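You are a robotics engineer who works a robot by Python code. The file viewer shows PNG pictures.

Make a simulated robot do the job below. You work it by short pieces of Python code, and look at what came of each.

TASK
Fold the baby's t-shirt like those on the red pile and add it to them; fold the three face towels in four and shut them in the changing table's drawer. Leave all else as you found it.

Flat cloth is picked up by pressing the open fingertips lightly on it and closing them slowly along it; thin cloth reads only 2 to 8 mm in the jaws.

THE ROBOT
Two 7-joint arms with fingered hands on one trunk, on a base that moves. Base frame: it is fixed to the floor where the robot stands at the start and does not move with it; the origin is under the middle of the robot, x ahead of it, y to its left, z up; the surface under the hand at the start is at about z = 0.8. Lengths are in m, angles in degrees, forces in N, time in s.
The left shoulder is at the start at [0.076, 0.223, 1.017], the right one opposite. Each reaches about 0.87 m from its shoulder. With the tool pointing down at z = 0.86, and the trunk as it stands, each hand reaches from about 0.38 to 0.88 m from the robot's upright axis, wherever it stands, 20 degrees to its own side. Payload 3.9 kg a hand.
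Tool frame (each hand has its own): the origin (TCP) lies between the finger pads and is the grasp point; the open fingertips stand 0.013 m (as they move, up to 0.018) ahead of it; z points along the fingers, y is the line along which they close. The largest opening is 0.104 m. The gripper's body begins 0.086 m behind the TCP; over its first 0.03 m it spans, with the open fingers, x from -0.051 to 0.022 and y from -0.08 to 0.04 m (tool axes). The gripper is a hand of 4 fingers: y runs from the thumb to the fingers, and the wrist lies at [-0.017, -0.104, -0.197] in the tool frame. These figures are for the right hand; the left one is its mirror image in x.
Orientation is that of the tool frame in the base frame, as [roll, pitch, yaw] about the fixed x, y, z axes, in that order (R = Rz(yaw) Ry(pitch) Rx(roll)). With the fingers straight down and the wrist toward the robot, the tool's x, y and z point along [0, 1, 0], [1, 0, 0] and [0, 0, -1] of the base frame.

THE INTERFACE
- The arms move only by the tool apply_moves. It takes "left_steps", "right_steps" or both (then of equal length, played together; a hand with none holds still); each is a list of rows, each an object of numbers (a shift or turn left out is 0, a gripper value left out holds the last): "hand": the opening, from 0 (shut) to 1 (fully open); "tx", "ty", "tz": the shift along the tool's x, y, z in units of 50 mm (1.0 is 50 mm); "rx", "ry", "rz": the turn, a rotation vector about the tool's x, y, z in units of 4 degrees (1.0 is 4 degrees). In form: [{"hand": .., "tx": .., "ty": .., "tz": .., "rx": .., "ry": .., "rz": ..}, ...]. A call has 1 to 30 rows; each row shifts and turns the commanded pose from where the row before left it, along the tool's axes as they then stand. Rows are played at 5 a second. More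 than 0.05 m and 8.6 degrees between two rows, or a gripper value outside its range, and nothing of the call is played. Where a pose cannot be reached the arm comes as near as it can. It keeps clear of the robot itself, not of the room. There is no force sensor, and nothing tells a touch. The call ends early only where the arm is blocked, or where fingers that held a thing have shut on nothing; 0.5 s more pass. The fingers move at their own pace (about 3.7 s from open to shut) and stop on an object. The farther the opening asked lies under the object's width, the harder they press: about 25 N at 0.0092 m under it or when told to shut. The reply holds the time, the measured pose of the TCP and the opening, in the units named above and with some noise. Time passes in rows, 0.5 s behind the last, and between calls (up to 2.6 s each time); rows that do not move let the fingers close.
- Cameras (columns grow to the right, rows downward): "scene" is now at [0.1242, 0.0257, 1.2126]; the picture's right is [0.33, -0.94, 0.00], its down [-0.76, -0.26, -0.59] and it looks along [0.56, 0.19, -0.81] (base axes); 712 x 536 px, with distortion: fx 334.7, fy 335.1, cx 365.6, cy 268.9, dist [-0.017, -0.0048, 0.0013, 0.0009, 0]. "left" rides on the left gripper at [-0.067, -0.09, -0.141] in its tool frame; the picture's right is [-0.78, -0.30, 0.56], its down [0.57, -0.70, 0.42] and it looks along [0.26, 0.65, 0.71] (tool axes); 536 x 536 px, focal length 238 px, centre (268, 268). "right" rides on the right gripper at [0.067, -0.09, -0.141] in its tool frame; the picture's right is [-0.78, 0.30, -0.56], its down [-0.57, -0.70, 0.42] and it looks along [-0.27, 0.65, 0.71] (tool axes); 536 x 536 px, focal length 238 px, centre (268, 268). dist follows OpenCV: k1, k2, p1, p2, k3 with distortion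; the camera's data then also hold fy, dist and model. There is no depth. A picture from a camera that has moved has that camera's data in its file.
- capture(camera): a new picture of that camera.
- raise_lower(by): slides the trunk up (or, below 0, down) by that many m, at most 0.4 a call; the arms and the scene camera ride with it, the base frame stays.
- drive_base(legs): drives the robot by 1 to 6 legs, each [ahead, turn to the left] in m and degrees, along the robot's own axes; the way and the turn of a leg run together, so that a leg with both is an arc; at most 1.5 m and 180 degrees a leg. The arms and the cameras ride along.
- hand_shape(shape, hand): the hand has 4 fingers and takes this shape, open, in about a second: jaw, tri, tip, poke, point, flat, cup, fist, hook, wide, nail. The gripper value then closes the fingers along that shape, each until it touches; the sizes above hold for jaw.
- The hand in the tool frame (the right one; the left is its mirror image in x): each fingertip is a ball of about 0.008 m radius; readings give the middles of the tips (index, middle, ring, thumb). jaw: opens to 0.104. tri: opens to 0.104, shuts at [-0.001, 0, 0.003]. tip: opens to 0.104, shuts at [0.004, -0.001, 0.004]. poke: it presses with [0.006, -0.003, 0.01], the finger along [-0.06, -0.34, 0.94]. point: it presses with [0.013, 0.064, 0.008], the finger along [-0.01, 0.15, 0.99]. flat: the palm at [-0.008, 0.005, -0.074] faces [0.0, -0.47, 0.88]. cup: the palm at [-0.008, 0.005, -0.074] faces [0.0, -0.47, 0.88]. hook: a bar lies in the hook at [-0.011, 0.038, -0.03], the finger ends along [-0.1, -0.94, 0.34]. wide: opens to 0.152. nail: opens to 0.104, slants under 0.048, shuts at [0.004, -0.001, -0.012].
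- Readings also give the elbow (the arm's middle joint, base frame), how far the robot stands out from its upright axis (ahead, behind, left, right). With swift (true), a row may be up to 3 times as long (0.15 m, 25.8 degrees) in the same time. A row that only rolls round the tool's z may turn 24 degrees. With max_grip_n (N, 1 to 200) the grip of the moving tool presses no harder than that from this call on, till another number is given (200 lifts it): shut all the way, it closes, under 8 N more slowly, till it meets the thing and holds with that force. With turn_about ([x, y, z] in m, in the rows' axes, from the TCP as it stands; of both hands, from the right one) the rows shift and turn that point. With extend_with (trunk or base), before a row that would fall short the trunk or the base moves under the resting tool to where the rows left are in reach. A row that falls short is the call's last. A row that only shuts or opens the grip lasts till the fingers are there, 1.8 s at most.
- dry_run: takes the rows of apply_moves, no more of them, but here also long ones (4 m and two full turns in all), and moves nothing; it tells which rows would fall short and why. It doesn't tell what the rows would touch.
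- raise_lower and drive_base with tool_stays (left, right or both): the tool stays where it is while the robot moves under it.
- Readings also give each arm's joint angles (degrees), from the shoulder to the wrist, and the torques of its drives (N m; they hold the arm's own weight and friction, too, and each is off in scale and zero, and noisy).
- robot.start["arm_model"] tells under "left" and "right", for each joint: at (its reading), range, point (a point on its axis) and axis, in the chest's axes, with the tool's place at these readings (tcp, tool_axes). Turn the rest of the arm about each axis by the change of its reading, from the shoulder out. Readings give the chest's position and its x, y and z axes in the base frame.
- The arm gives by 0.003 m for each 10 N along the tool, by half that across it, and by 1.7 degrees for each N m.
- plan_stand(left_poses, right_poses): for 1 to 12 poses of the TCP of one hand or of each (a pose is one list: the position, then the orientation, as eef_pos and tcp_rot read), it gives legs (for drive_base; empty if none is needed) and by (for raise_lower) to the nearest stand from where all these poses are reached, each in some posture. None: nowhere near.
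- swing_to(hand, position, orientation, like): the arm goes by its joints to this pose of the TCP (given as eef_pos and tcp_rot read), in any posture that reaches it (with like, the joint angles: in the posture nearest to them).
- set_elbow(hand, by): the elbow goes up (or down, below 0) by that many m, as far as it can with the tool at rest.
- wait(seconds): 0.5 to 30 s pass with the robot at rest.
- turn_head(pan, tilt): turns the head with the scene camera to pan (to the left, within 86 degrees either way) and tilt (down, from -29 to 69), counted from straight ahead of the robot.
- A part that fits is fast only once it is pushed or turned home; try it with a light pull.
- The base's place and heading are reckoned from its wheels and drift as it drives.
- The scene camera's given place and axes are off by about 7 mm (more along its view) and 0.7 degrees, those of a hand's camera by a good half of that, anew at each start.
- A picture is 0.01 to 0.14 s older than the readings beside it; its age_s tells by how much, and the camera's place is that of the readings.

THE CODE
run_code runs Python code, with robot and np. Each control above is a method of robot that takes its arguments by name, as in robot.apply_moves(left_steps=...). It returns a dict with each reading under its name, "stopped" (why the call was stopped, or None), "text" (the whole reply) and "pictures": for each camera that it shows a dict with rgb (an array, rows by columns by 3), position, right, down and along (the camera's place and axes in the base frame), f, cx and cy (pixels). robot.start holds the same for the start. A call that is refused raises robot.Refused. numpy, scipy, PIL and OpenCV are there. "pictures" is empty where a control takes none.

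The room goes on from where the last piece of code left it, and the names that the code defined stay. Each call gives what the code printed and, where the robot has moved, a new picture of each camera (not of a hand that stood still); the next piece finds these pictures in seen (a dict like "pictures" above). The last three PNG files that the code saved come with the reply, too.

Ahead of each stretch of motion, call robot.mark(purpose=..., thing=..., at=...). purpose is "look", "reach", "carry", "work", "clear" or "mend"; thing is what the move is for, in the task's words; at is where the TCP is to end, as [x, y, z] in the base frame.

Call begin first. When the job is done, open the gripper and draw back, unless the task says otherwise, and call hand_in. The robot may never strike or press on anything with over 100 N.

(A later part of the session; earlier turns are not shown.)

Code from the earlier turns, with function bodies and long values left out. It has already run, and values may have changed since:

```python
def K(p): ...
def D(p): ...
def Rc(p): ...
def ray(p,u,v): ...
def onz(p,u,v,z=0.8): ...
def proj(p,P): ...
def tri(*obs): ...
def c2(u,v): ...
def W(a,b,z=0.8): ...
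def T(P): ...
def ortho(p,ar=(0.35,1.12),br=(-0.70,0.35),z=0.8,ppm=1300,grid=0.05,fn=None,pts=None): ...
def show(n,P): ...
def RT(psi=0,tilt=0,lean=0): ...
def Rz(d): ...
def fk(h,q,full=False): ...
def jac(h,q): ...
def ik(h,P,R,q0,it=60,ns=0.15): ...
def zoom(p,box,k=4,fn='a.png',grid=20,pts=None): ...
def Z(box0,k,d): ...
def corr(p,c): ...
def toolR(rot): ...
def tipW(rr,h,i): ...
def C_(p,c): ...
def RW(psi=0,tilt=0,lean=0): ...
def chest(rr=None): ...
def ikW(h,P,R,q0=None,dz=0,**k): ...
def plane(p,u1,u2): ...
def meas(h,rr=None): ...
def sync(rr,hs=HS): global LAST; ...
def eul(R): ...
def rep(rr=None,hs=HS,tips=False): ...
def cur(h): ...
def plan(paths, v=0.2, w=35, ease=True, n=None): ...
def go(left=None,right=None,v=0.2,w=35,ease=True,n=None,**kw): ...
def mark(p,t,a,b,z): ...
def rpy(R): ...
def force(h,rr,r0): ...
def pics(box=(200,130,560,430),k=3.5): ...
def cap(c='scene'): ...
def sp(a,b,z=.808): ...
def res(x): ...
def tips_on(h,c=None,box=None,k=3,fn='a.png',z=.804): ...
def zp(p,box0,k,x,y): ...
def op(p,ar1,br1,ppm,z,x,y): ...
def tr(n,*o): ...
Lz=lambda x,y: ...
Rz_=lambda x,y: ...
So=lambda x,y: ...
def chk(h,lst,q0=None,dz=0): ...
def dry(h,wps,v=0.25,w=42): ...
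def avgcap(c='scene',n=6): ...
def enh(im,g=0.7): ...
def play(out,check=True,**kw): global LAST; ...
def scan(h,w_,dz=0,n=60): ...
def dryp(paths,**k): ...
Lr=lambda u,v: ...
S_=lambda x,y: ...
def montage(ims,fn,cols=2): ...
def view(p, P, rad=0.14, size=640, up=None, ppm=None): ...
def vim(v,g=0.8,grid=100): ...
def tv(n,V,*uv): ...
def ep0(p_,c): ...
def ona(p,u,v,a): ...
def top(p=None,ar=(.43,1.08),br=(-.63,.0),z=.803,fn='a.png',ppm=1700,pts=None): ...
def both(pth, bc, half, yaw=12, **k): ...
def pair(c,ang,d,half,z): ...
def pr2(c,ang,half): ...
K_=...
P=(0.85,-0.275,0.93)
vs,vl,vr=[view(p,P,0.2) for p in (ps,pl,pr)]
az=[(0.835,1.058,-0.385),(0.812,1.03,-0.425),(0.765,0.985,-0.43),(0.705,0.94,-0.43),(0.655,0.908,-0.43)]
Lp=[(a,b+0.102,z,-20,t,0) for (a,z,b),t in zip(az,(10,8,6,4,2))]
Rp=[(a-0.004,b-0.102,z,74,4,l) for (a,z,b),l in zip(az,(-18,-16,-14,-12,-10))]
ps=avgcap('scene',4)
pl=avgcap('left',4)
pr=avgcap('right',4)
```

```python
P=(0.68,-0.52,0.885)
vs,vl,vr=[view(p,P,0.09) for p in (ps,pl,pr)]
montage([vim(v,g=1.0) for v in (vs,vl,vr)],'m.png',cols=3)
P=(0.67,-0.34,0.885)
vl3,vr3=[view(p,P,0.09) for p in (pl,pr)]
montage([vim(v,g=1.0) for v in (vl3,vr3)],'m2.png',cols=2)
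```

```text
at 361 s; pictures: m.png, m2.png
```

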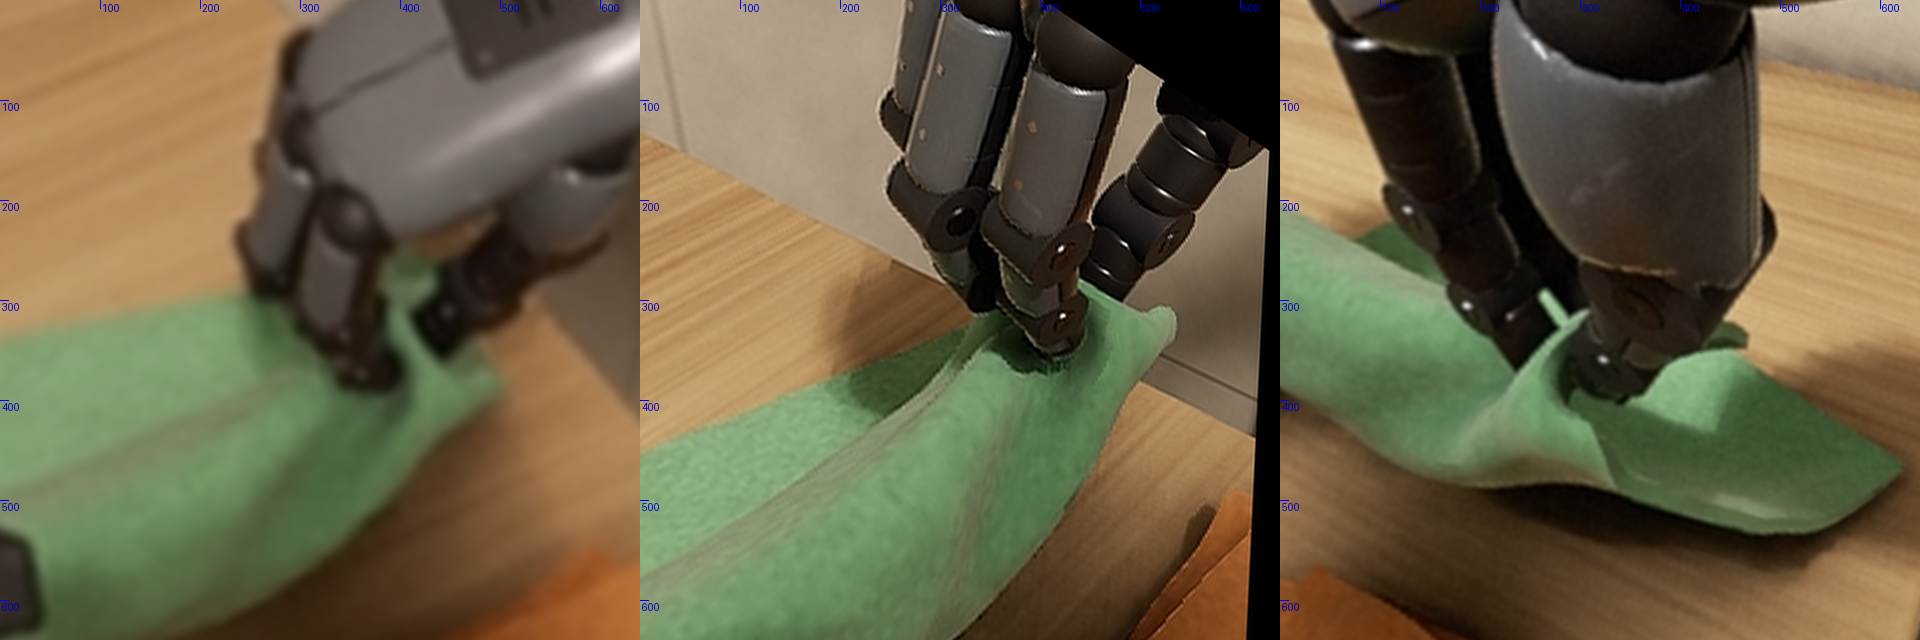

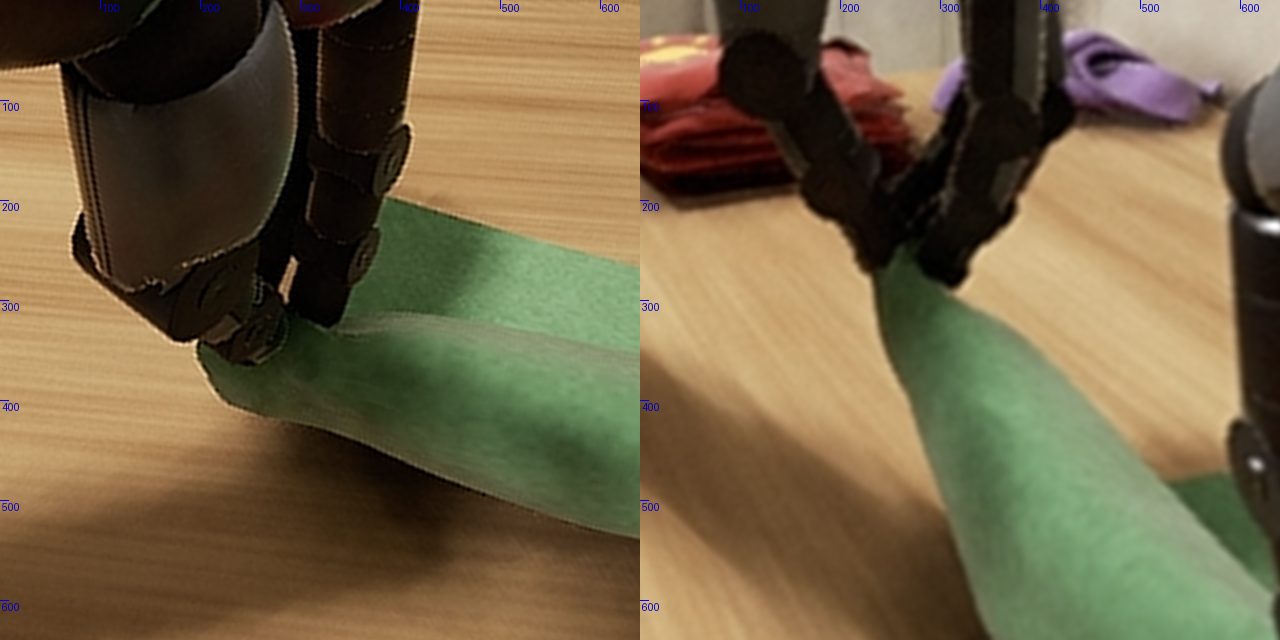

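```python
Lp=[(0.685,-0.342,0.912,-24,2,0),(0.735,-0.357,0.888,-26,0,0),(0.765,-0.366,0.855,-28,0,0)]
Rp=[(0.636,-0.543,0.886,70,4,-10),(0.650,-0.549,0.864,68,3,-12),(0.670,-0.554,0.848,66,3,-14)]
print([round(float(np.linalg.norm(np.array(l[:3])-r[:3])),3) for l,r in zip(Lp,Rp)])
mark('work','green face towel',*Lp[-1][:3])
go(left=Lp,right=Rp,v=0.08)
rep()
ps=avgcap('scene',4);pl=avgcap('left',4);pr=avgcap('right',4)
top(ps,ar=(0.55,0.88),br=(-0.64,-0.28),z=0.803,fn='t1.png',ppm=2200)
top(pl,ar=(0.55,0.88),br=(-0.64,-0.28),z=0.803,fn='t2.png',ppm=2200)
P=(0.70,-0.53,0.83)
montage([vim(view(p,P,0.11),g=1.0) for p in (ps,pl,pr)],'m.png',cols=3)
```

```text
[0.209, 0.211, 0.211]
l t363.4 [ 0.764  -0.3667  0.8568] [-28.    0.1  -0.5] err [-1.  -0.7  1.8] w 0.0033 q [ 47  12 -60  72  24 -56  40] tau [19.83, -1.31, 8.38, 4.98, -1.01, 0.36, 0.11] elb [ 0.44 -0.05  1.07]
r t363.4 [ 0.6705 -0.5548  0.8481] [ 65.9   3.1 -14. ] err [ 0.5 -0.8  0.1] w 0.0033 q [ 31  79 -60 109  90 -24 -45] tau [13.68, 7.76, 12.76, 1.95, -0.84, 0.58, 0.14] elb [ 0.31 -0.76  1.21]
at 363 s; pictures: scene, right, left, t1.png, t2.png, m.png
```

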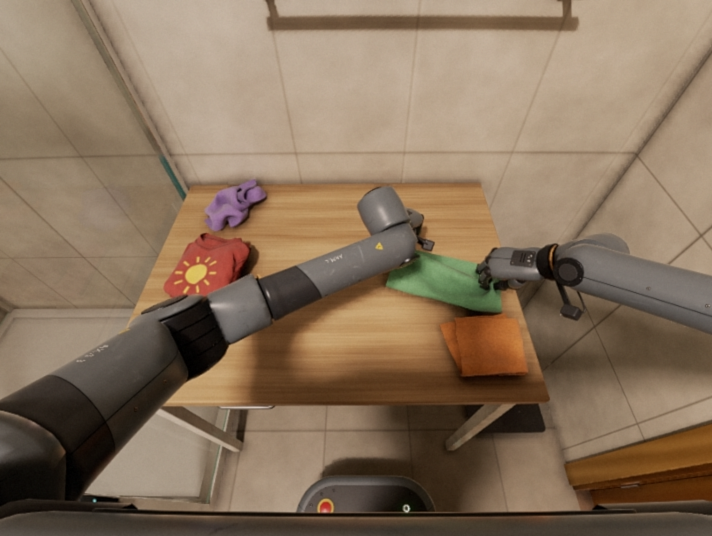

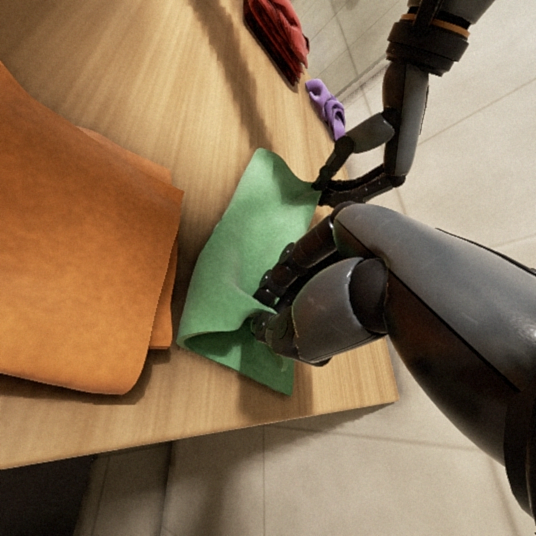

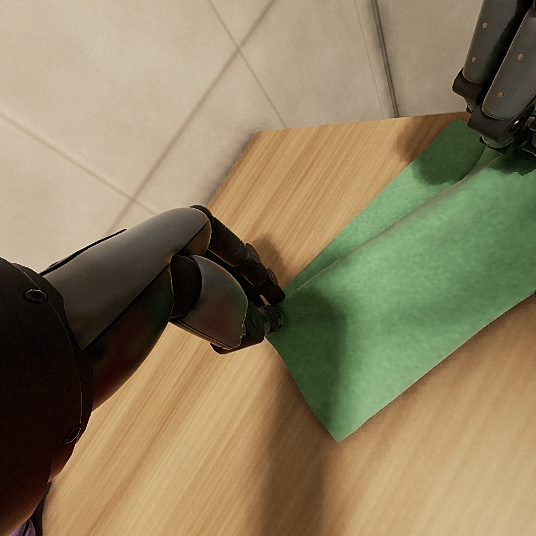

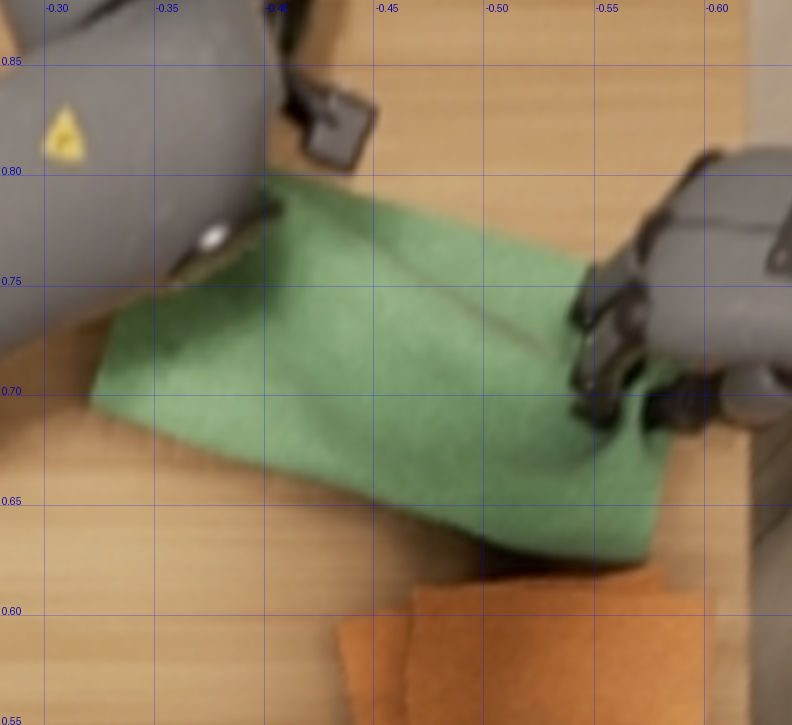

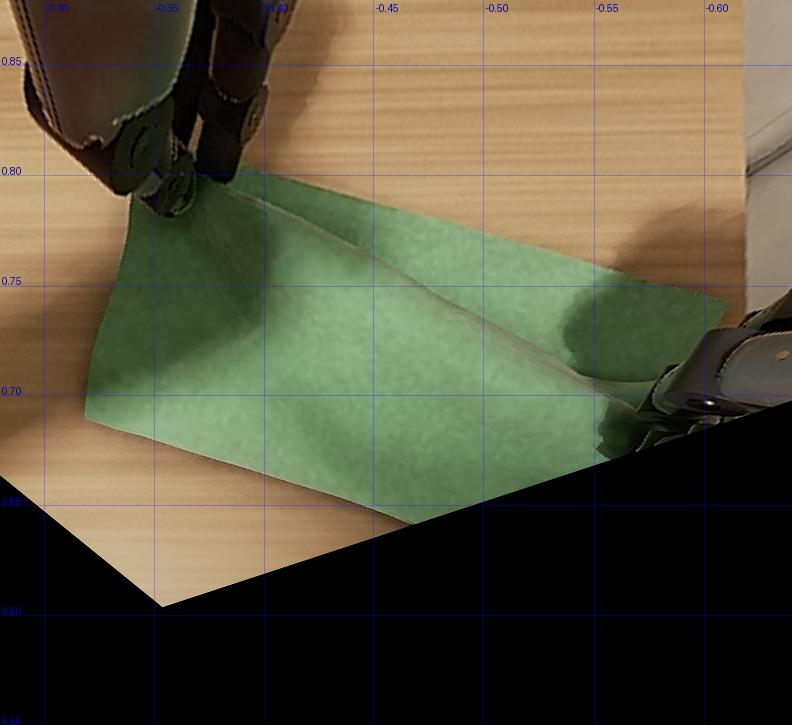

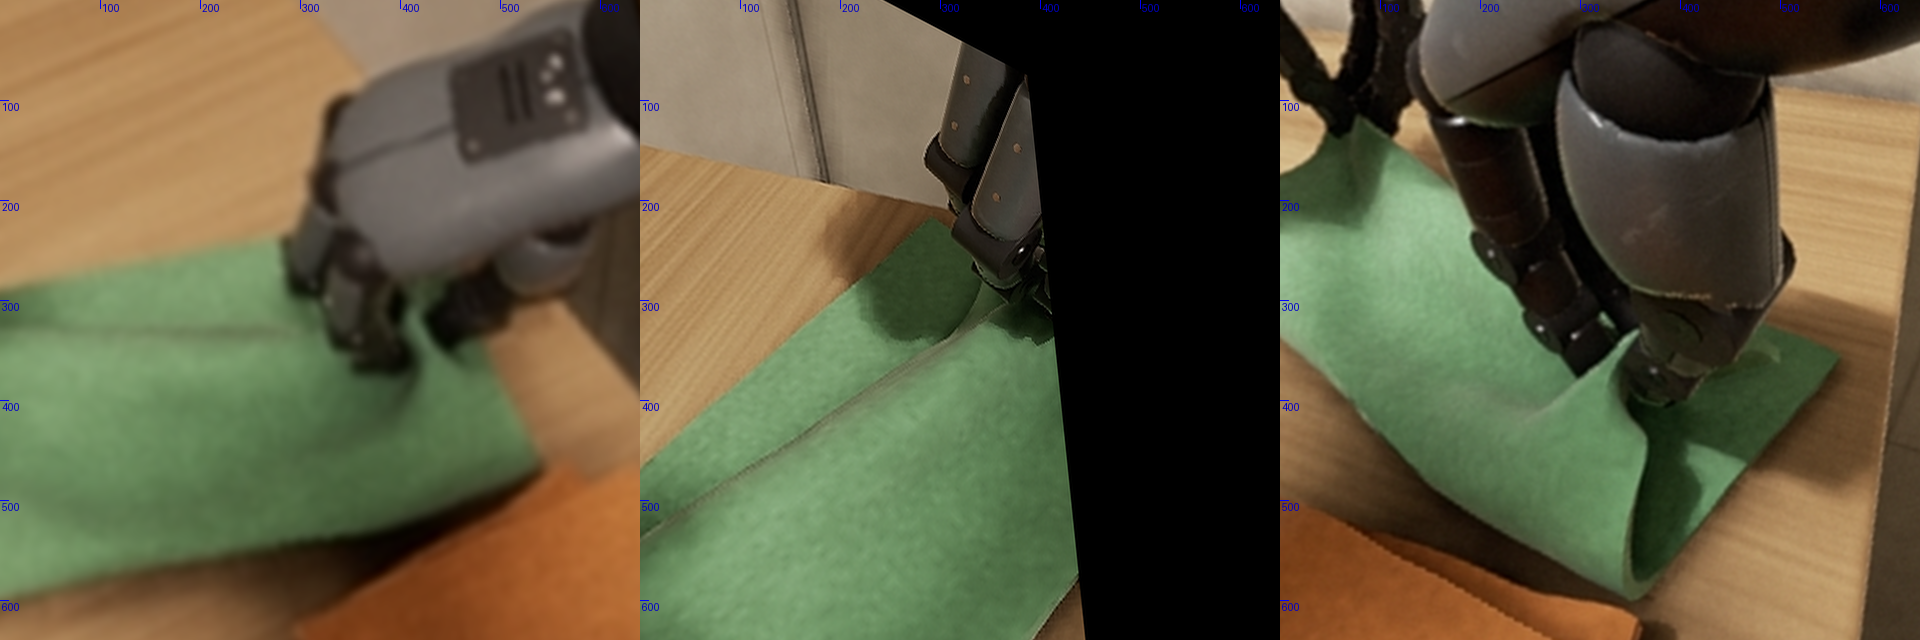

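```python
mark('work','green face towel',0.789,-0.375,0.842)
go(left=[(0.789,-0.375,0.842,-28,24,0)],right=[(0.690,-0.557,0.844,68,3,-32)],v=0.06,w=25)
rep()
ps=avgcap('scene',4);pl=avgcap('left',4);pr=avgcap('right',4)
top(ps,ar=(0.55,0.88),br=(-0.64,-0.28),z=0.803,fn='t1.png',ppm=2200)
top(pl,ar=(0.55,0.88),br=(-0.64,-0.28),z=0.803,fn='t2.png',ppm=2200)
P=(0.72,-0.50,0.83)
montage([vim(view(p,P,0.13),g=1.0) for p in (ps,pl,pr)],'m.png',cols=3)
```

```text
l t365.0 [ 0.788  -0.3755  0.8432] [-28.1  24.2  -0.3] err [-1.  -0.5  1.2] w 0.0036 q [ 34  10 -55  67 -15 -29  57] tau [17.56, -2.28, 7.11, 6.28, -0.81, 0.4, 0.12] elb [ 0.39 -0.04  1.02]
r t365.0 [ 0.6906 -0.558   0.8439] [ 67.8   3.  -31.8] err [ 0.6 -1.  -0.1] w 0.0036 q [ 15  73 -51 109  44 -15 -24] tau [11.48, 7.13, 12.6, 3.34, -1.03, 0.67, 0.16] elb [ 0.27 -0.76  1.16]
at 365 s; pictures: scene, right, left, t1.png, t2.png, m.png
```

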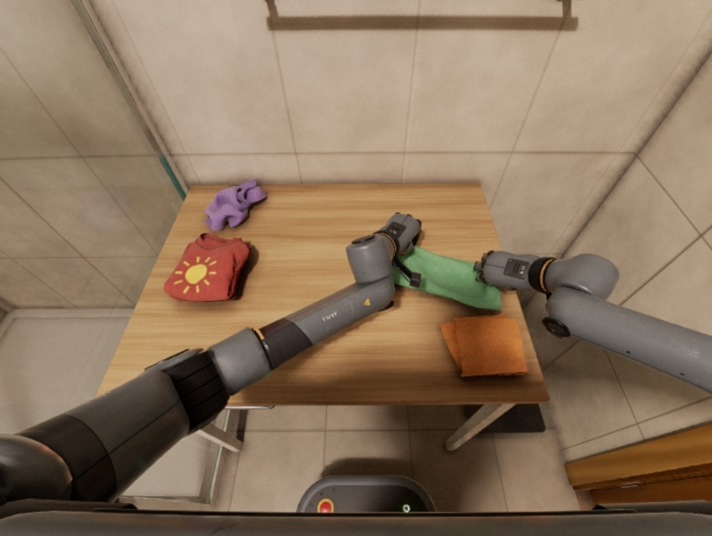

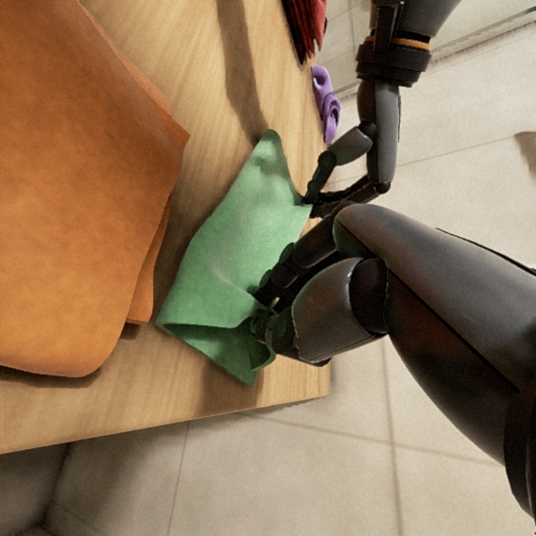

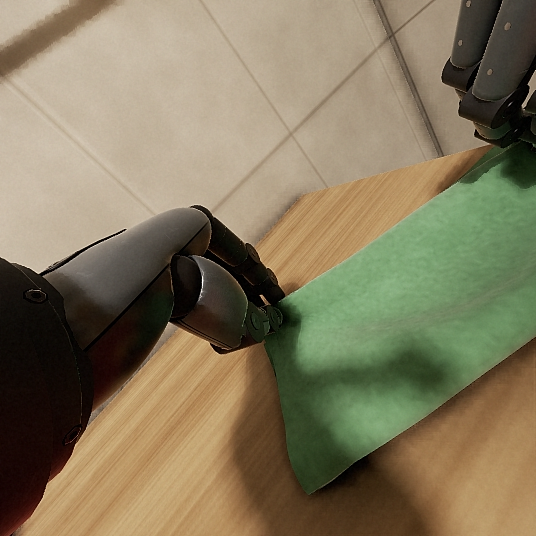

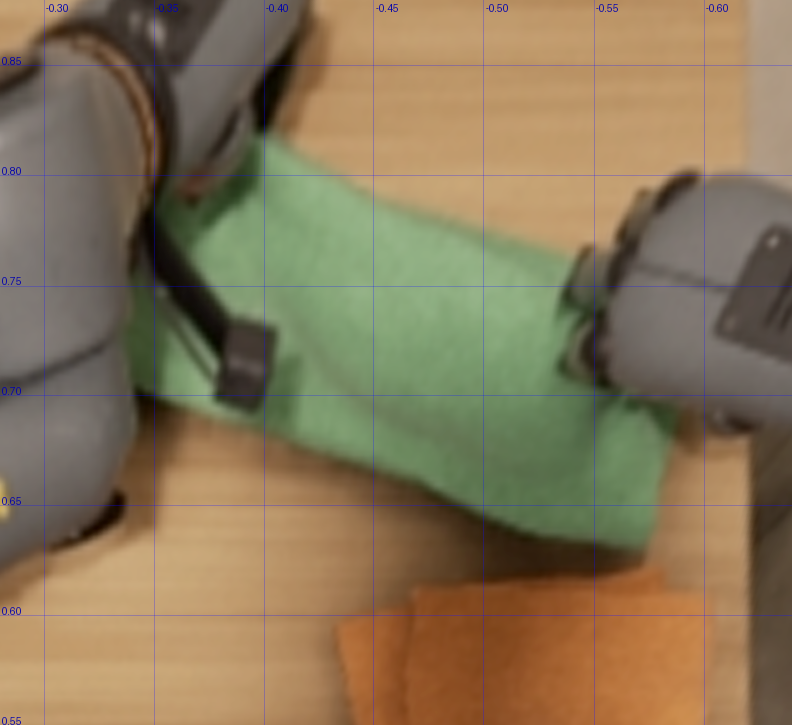

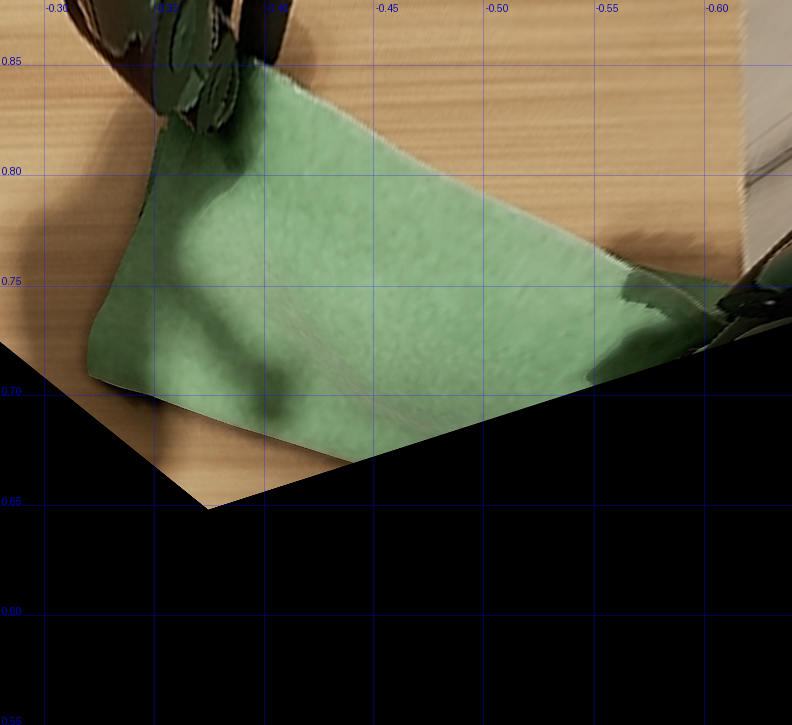

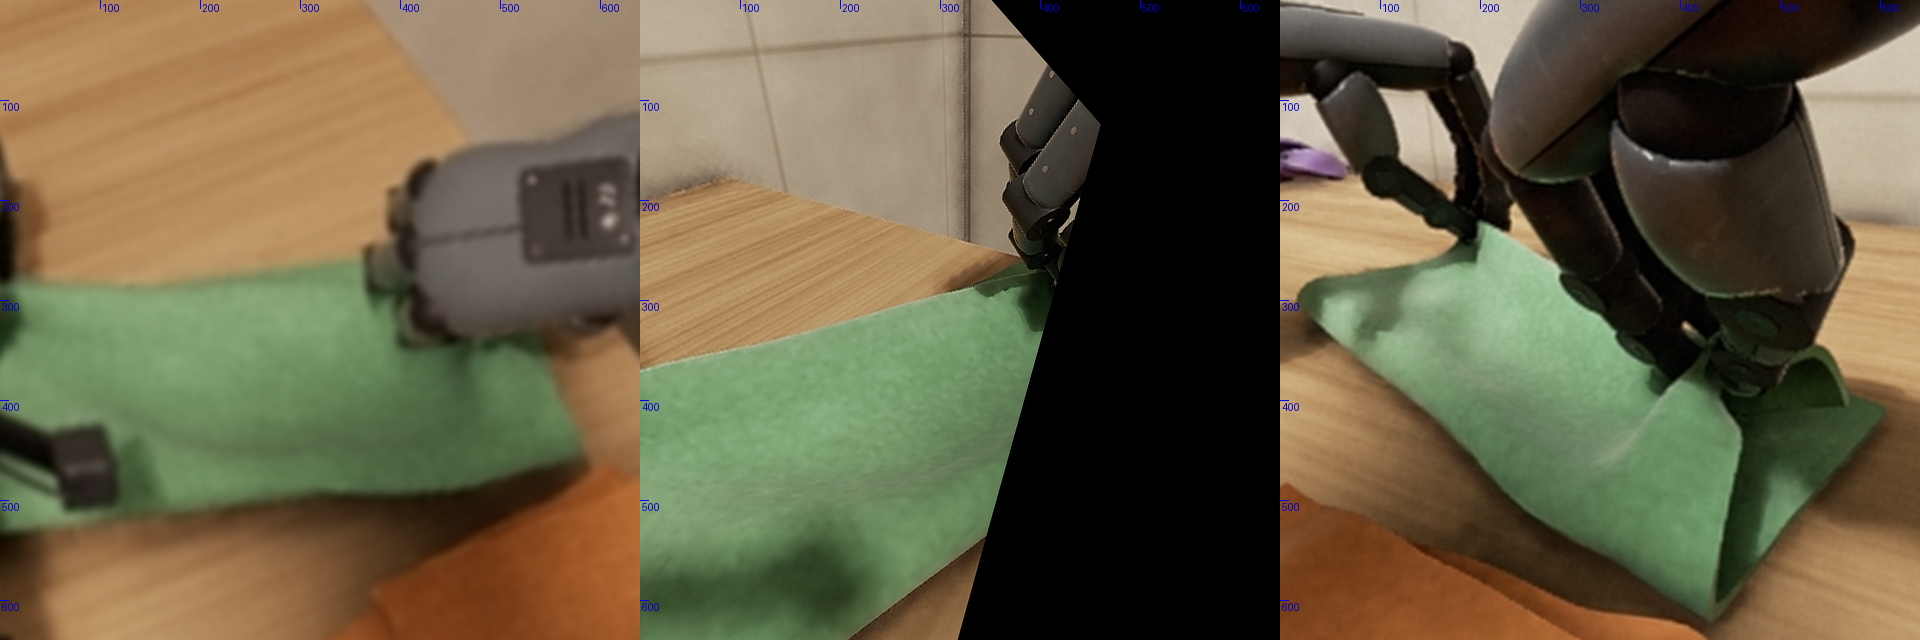

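```python
mark('work','green face towel',0.786,-0.374,0.823)
go(left=[(0.786,-0.374,0.823,-28,14,0)],right=[(0.687,-0.558,0.825,68,3,-26)],v=0.04,w=20)
p1=avgcap('right',2)
mark('clear','green face towel',0.76,-0.27,0.93)
go(left=[(0.786,-0.374,0.826,-28,14,0,0.25)],right=[(0.687,-0.558,0.828,68,3,-26,0.25)],n=4,ease=False)
go(left=[(0.783,-0.368,0.87,-28,10,0,0.36),(0.75,-0.22,0.94,-35,5,0,0.42)],right=[(0.688,-0.56,0.87,70,3,-18,0.36),(0.69,-0.60,0.91,76,3,-10,0.42)],v=0.18)
rep()
ps=avgcap('scene',6);pl=avgcap('left',4);pr=avgcap('right',4)
top(ps,ar=(0.55,0.88),br=(-0.64,-0.28),z=0.806,fn='t1.png',ppm=2200)
top(pl,ar=(0.55,0.88),br=(-0.64,-0.28),z=0.806,fn='t2.png',ppm=2200)
P=(0.70,-0.55,0.82)
montage([vim(view(p,P,0.11),g=1.0) for p in (p1,pr)],'m.png',cols=2)
```

```text
l t370.3 [ 0.7492 -0.2199  0.9407] [-35.    5.3  -0.4] err [-0.8  0.1  0.7] w 0.042 q [ 40  43 -51 104  39 -55  28] tau [19.14, 2.71, 11.57, 3.9, -0.78, 0.44, 0.04] elb [0.41 0.11 1.1 ]
r t370.3 [ 0.6904 -0.6004  0.9096] [ 76.2   3.2 -10. ] err [ 0.4 -0.4 -0.4] w 0.0429 q [ 43  82 -59  96 124 -45 -76] tau [16.07, 8.83, 13.73, 0.6, -0.3, 0.25, 0.21] elb [ 0.33 -0.76  1.24]
at 370 s; pictures: scene, right, left, t1.png, t2.png, m.png
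```

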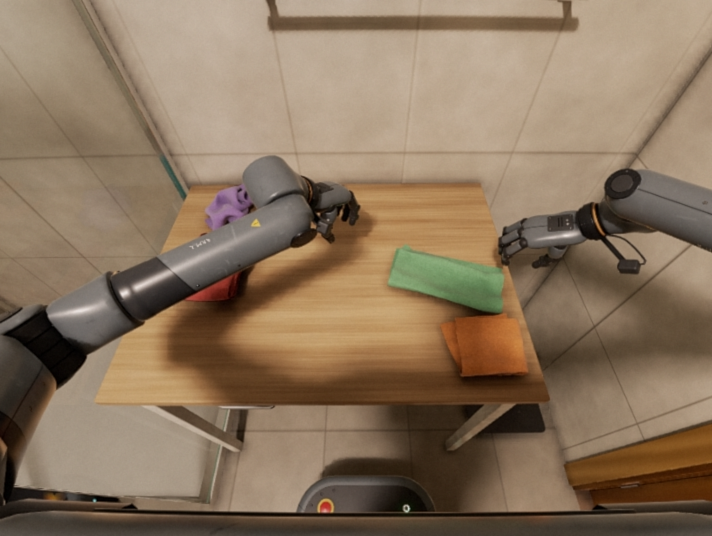

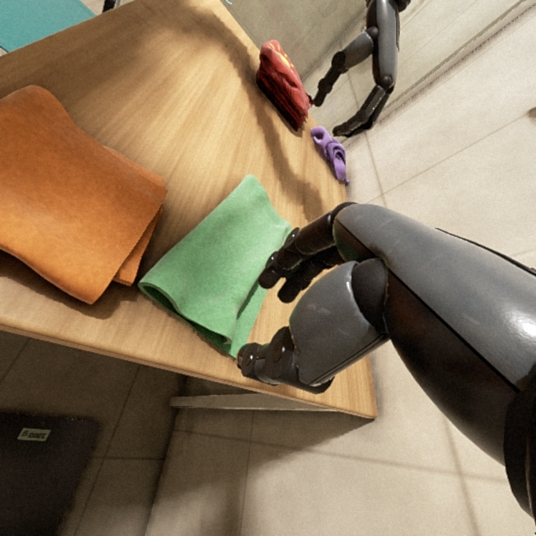

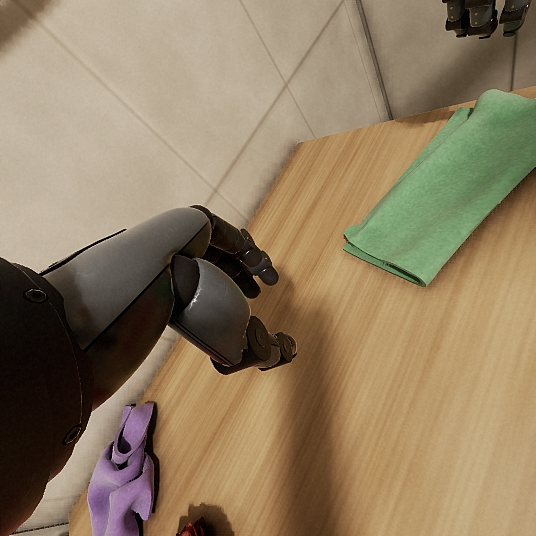

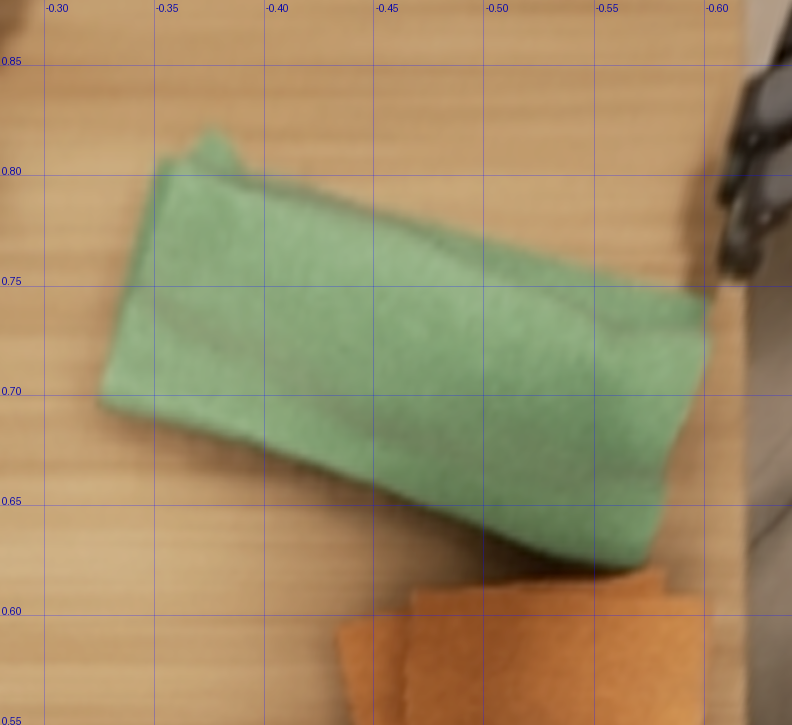

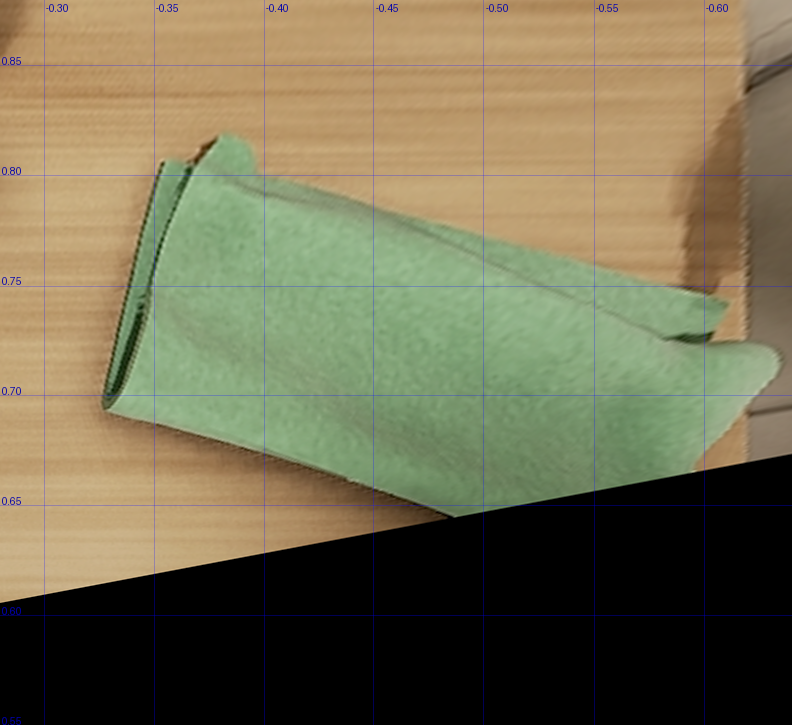

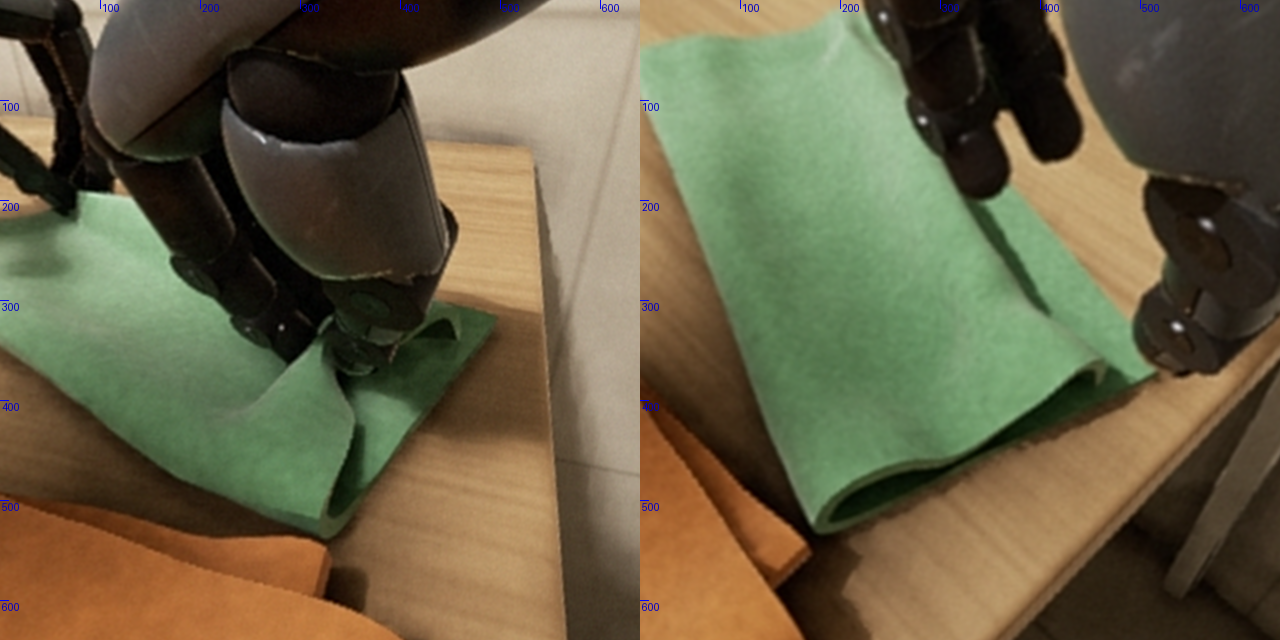

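```python
hd=74.5; e=np.array([np.cos(np.radians(hd)),np.sin(np.radians(hd))])
ER=np.array([0.676,-0.591]); c=ER+0.019*e
mark('reach','green face towel',*c,0.8125)
go(right=[(*(c-0.002*e),0.85,hd,7,-3,0.46),(*c,0.8125,hd,7,0,0.46)],v=0.10)
rep(hs=('right',))
p1=avgcap('right',3)
go(right=[(*c,0.8125,hd,6,0,0.0)],n=9,ease=False,max_grip_n=18)
rep(hs=('right',))
p2=avgcap('right',3);p3=avgcap('scene',3)
P=(*c,0.82)
montage([vim(view(p,P,0.08)) for p in (p1,p2,p3)],'m.png',cols=3)
```

```text
r t372.2 [ 0.682  -0.5734  0.8185] [74.4  6.8  0. ] err [ 1.  -0.7  6. ] w 0.0474 q [ 41  66 -61  79 127 -50 -82] tau [11.88, 6.25, 6.52, 0.78, -0.53, 0.26, -0.01] elb [ 0.36 -0.73  1.18]
r t374.5 [ 0.683  -0.5716  0.8171] [74.7  6.7 -0.2] err [2.  1.  4.6] w 0.0114 q [ 41  66 -61  79 127 -50 -81] tau [12.84, 8.36, 6.78, -0.06, -1.25, -0.17, 0.17] elb [ 0.36 -0.73  1.18]
at 374 s; pictures: scene, right, m.png
```

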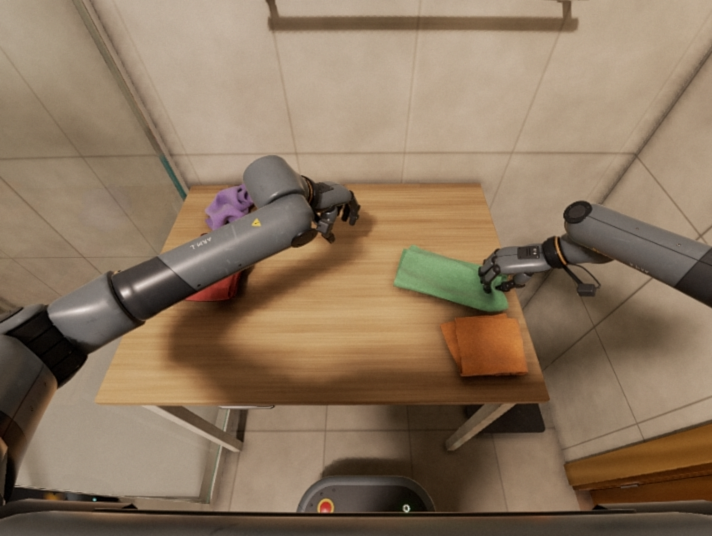

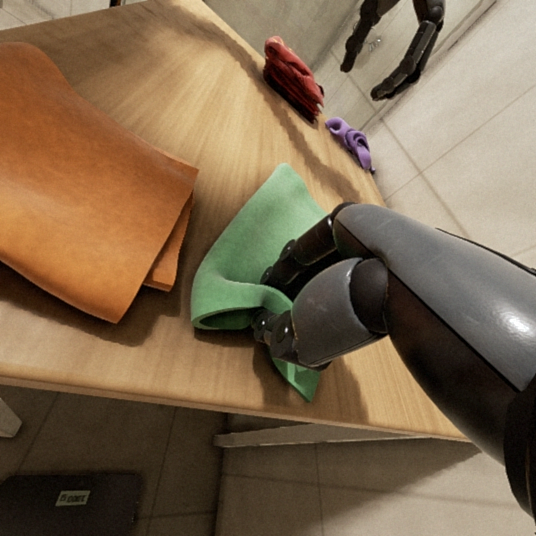

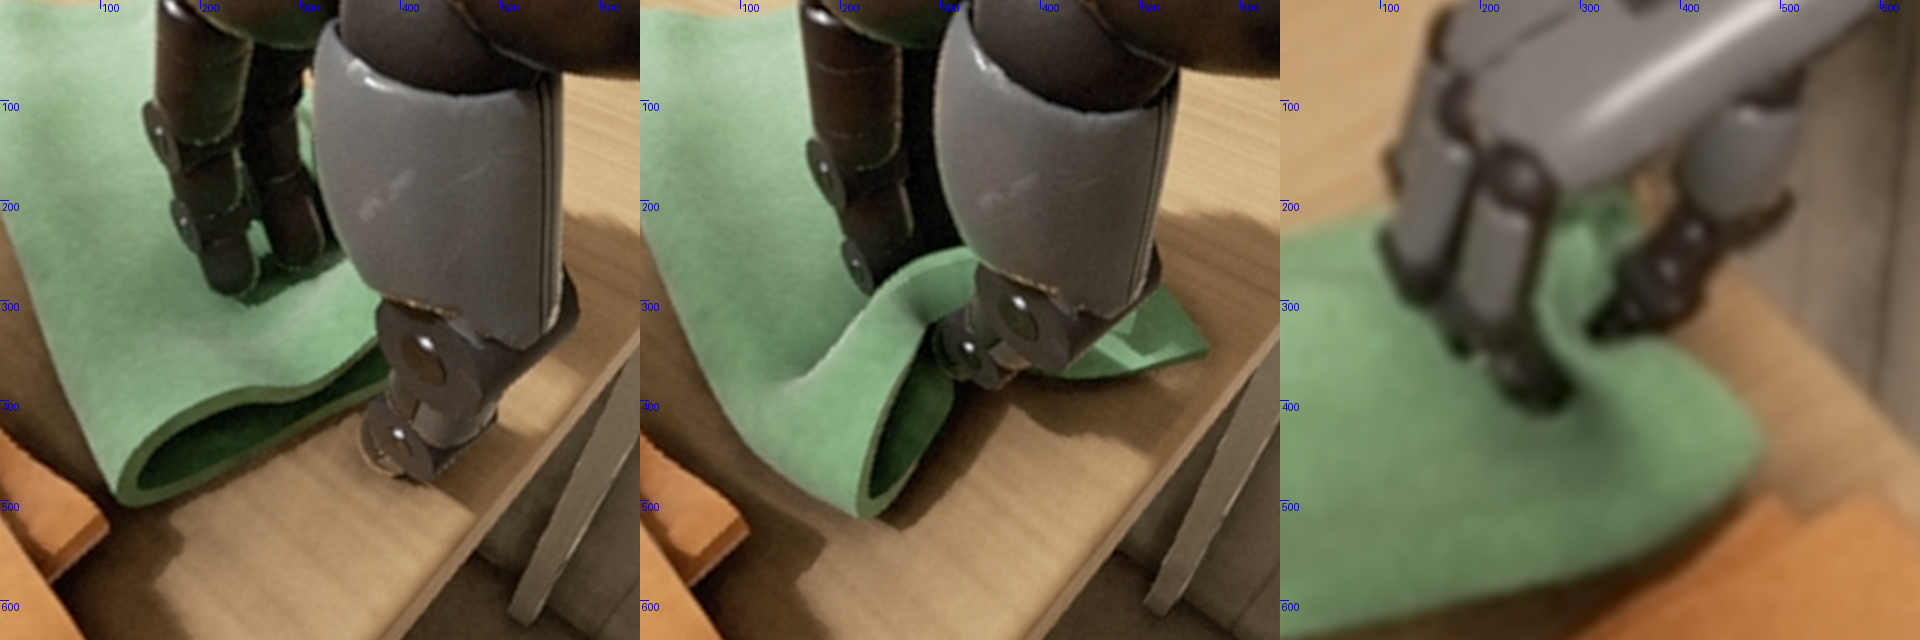

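```python
top(p3,ar=(0.55,0.88),br=(-0.64,-0.28),z=0.806,fn='t1.png',ppm=2000)
mark('work','green face towel',*(c+0.07*e),0.90)
go(right=[(*(c+0.012*e),0.85,hd,4,-3),(*(c+0.07*e),0.897,hd,-4,-8)],v=0.09)
rep(hs=('right',))
ps=avgcap('scene',3);pl=avgcap('left',3);pr=avgcap('right',3)
P=(*(c+0.09*e),0.85)
montage([vim(view(p,P,0.13)) for p in (ps,pl,pr)],'m.png',cols=3)
```

```text
r t376.6 [ 0.7001 -0.5062  0.8977] [74.4 -3.9 -8.1] err [ 0.3 -1.   0.7] w 0.0084 q [ 55  74 -72 104  99 -40 -46] tau [18.03, 6.34, 14.22, 1.0, -0.6, 0.46, 0.13] elb [ 0.37 -0.74  1.24]
at 377 s; pictures: scene, right, t1.png, m.png
```

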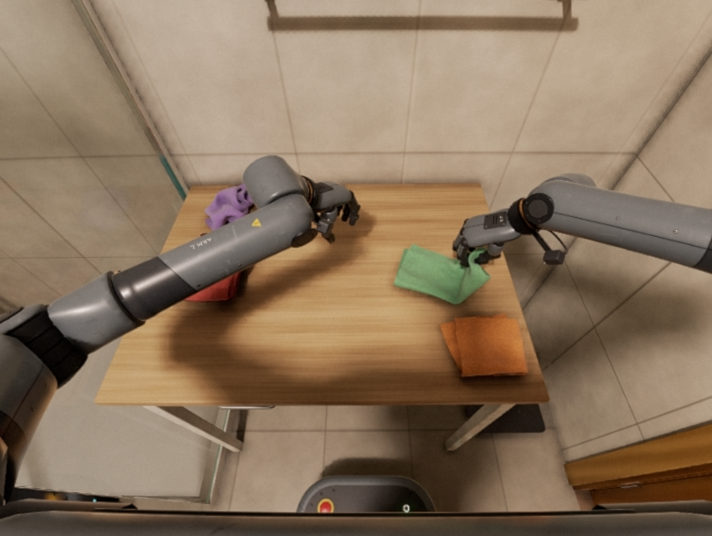

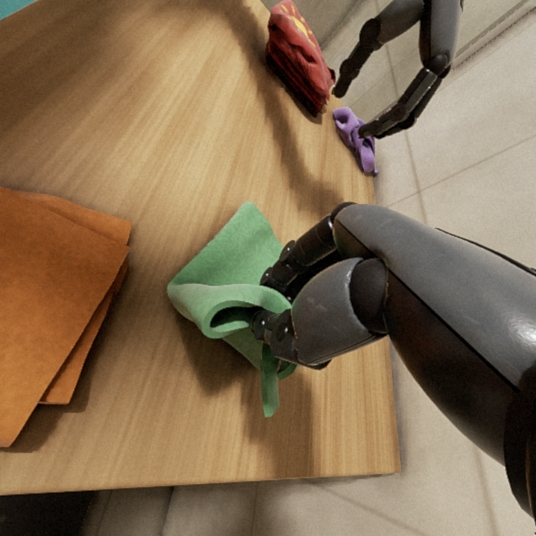

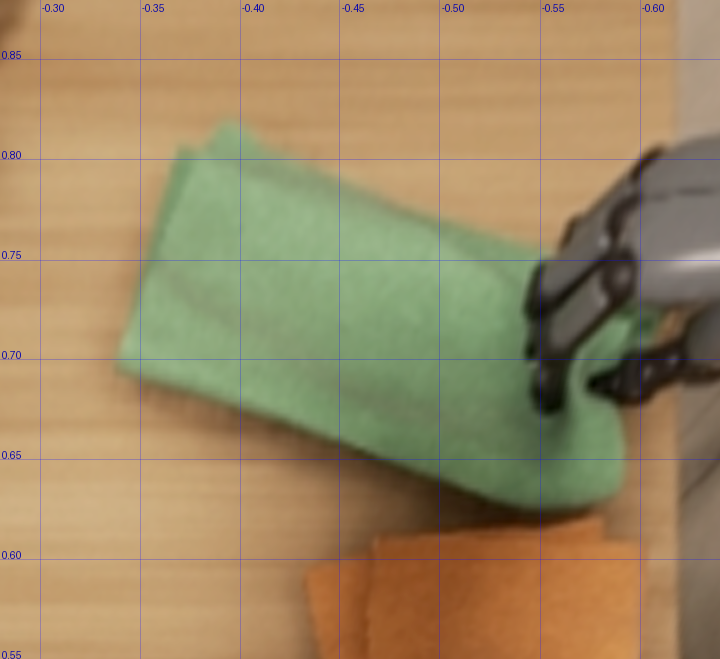

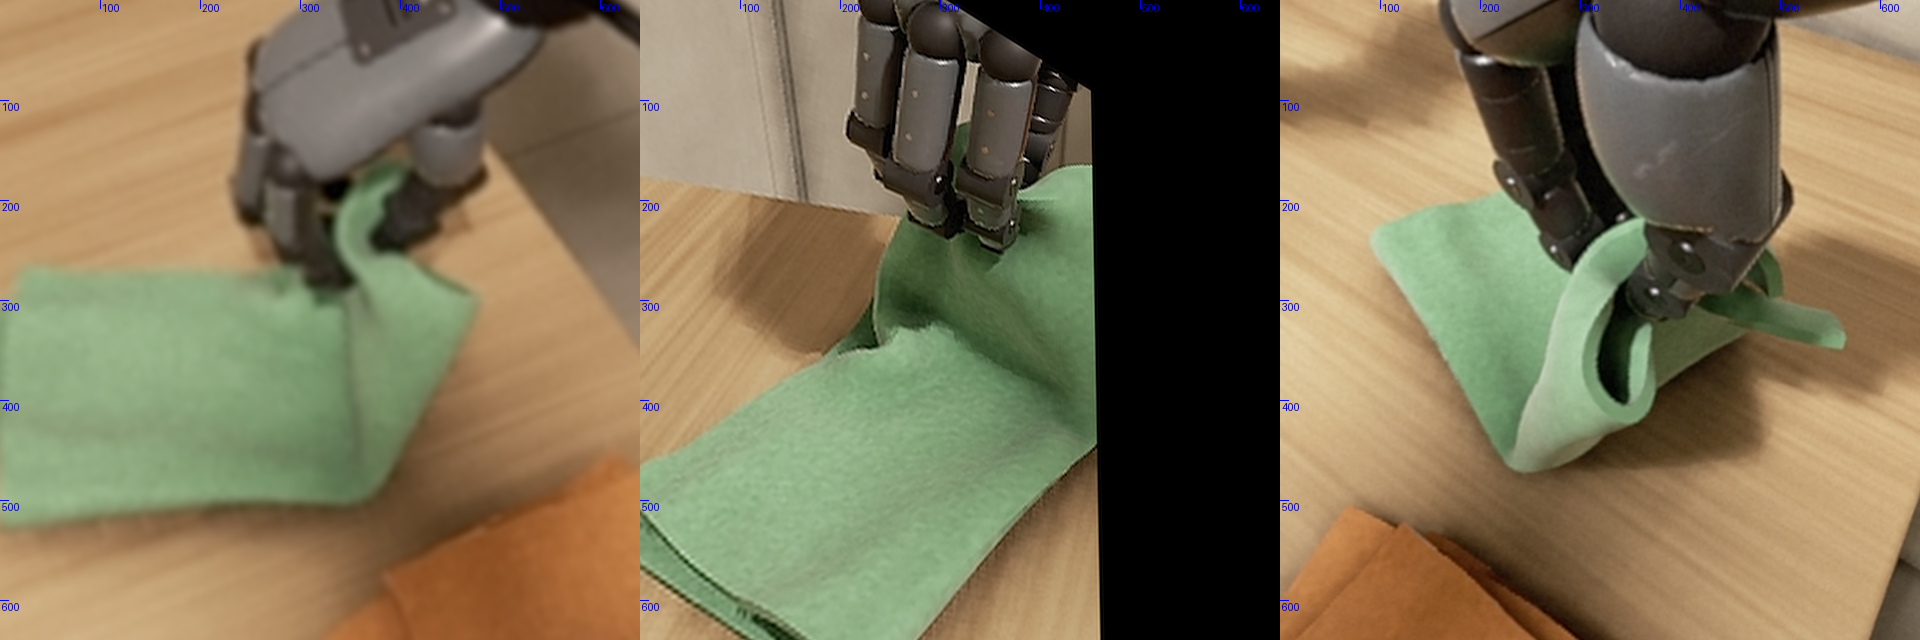

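```python
mark('work','green face towel',0.738,-0.405,0.842)
pth=[(0.719,-0.465,0.895,73,-14,-8),(0.733,-0.422,0.866,73,-26,-6),(0.738,-0.405,0.842,73,-34,-5)]
chk('right',pth)
go(right=pth,v=0.08,w=30)
rep(hs=('right',))
ps=avgcap('scene',4);pl=avgcap('left',4);pr=avgcap('right',3)
P=(0.735,-0.41,0.83)
montage([vim(view(p,P,0.11)) for p in (ps,pl,pr)],'m.png',cols=3)
top(ps,ar=(0.60,0.88),br=(-0.56,-0.28),z=0.806,fn='t1.png',ppm=2200)
```

```text
r (0.719, -0.465, 0.895, 73, -14, -8) [ 57.  62. -71. 100.  81. -51. -29.] 0.0 44 elb [ 0.41 -0.7   1.21] wr [ 0.69 -0.51  1.11]
r (0.733, -0.422, 0.866, 73, -26, -6) [ 60.  46. -74.  87.  73. -64. -22.] 0.0 51 elb [ 0.46 -0.64  1.18] wr [ 0.73 -0.43  1.09]
r (0.738, -0.405, 0.842, 73, -34, -5) [ 63.  35. -77.  76.  71. -69. -22.] 0.0 46 elb [ 0.48 -0.59  1.17] wr [ 0.74 -0.38  1.06]
r t379.1 [ 0.7389 -0.4057  0.8422] [ 72.8 -34.1  -4.7] err [ 0.9 -0.7  0.2] w 0.0078 q [ 70  37 -87  76  79 -63 -20] tau [24.02, 4.1, 12.08, 0.73, -1.15, 0.1, 0.11] elb [ 0.49 -0.59  1.2 ]
at 379 s; pictures: scene, right, m.png, t1.png
```

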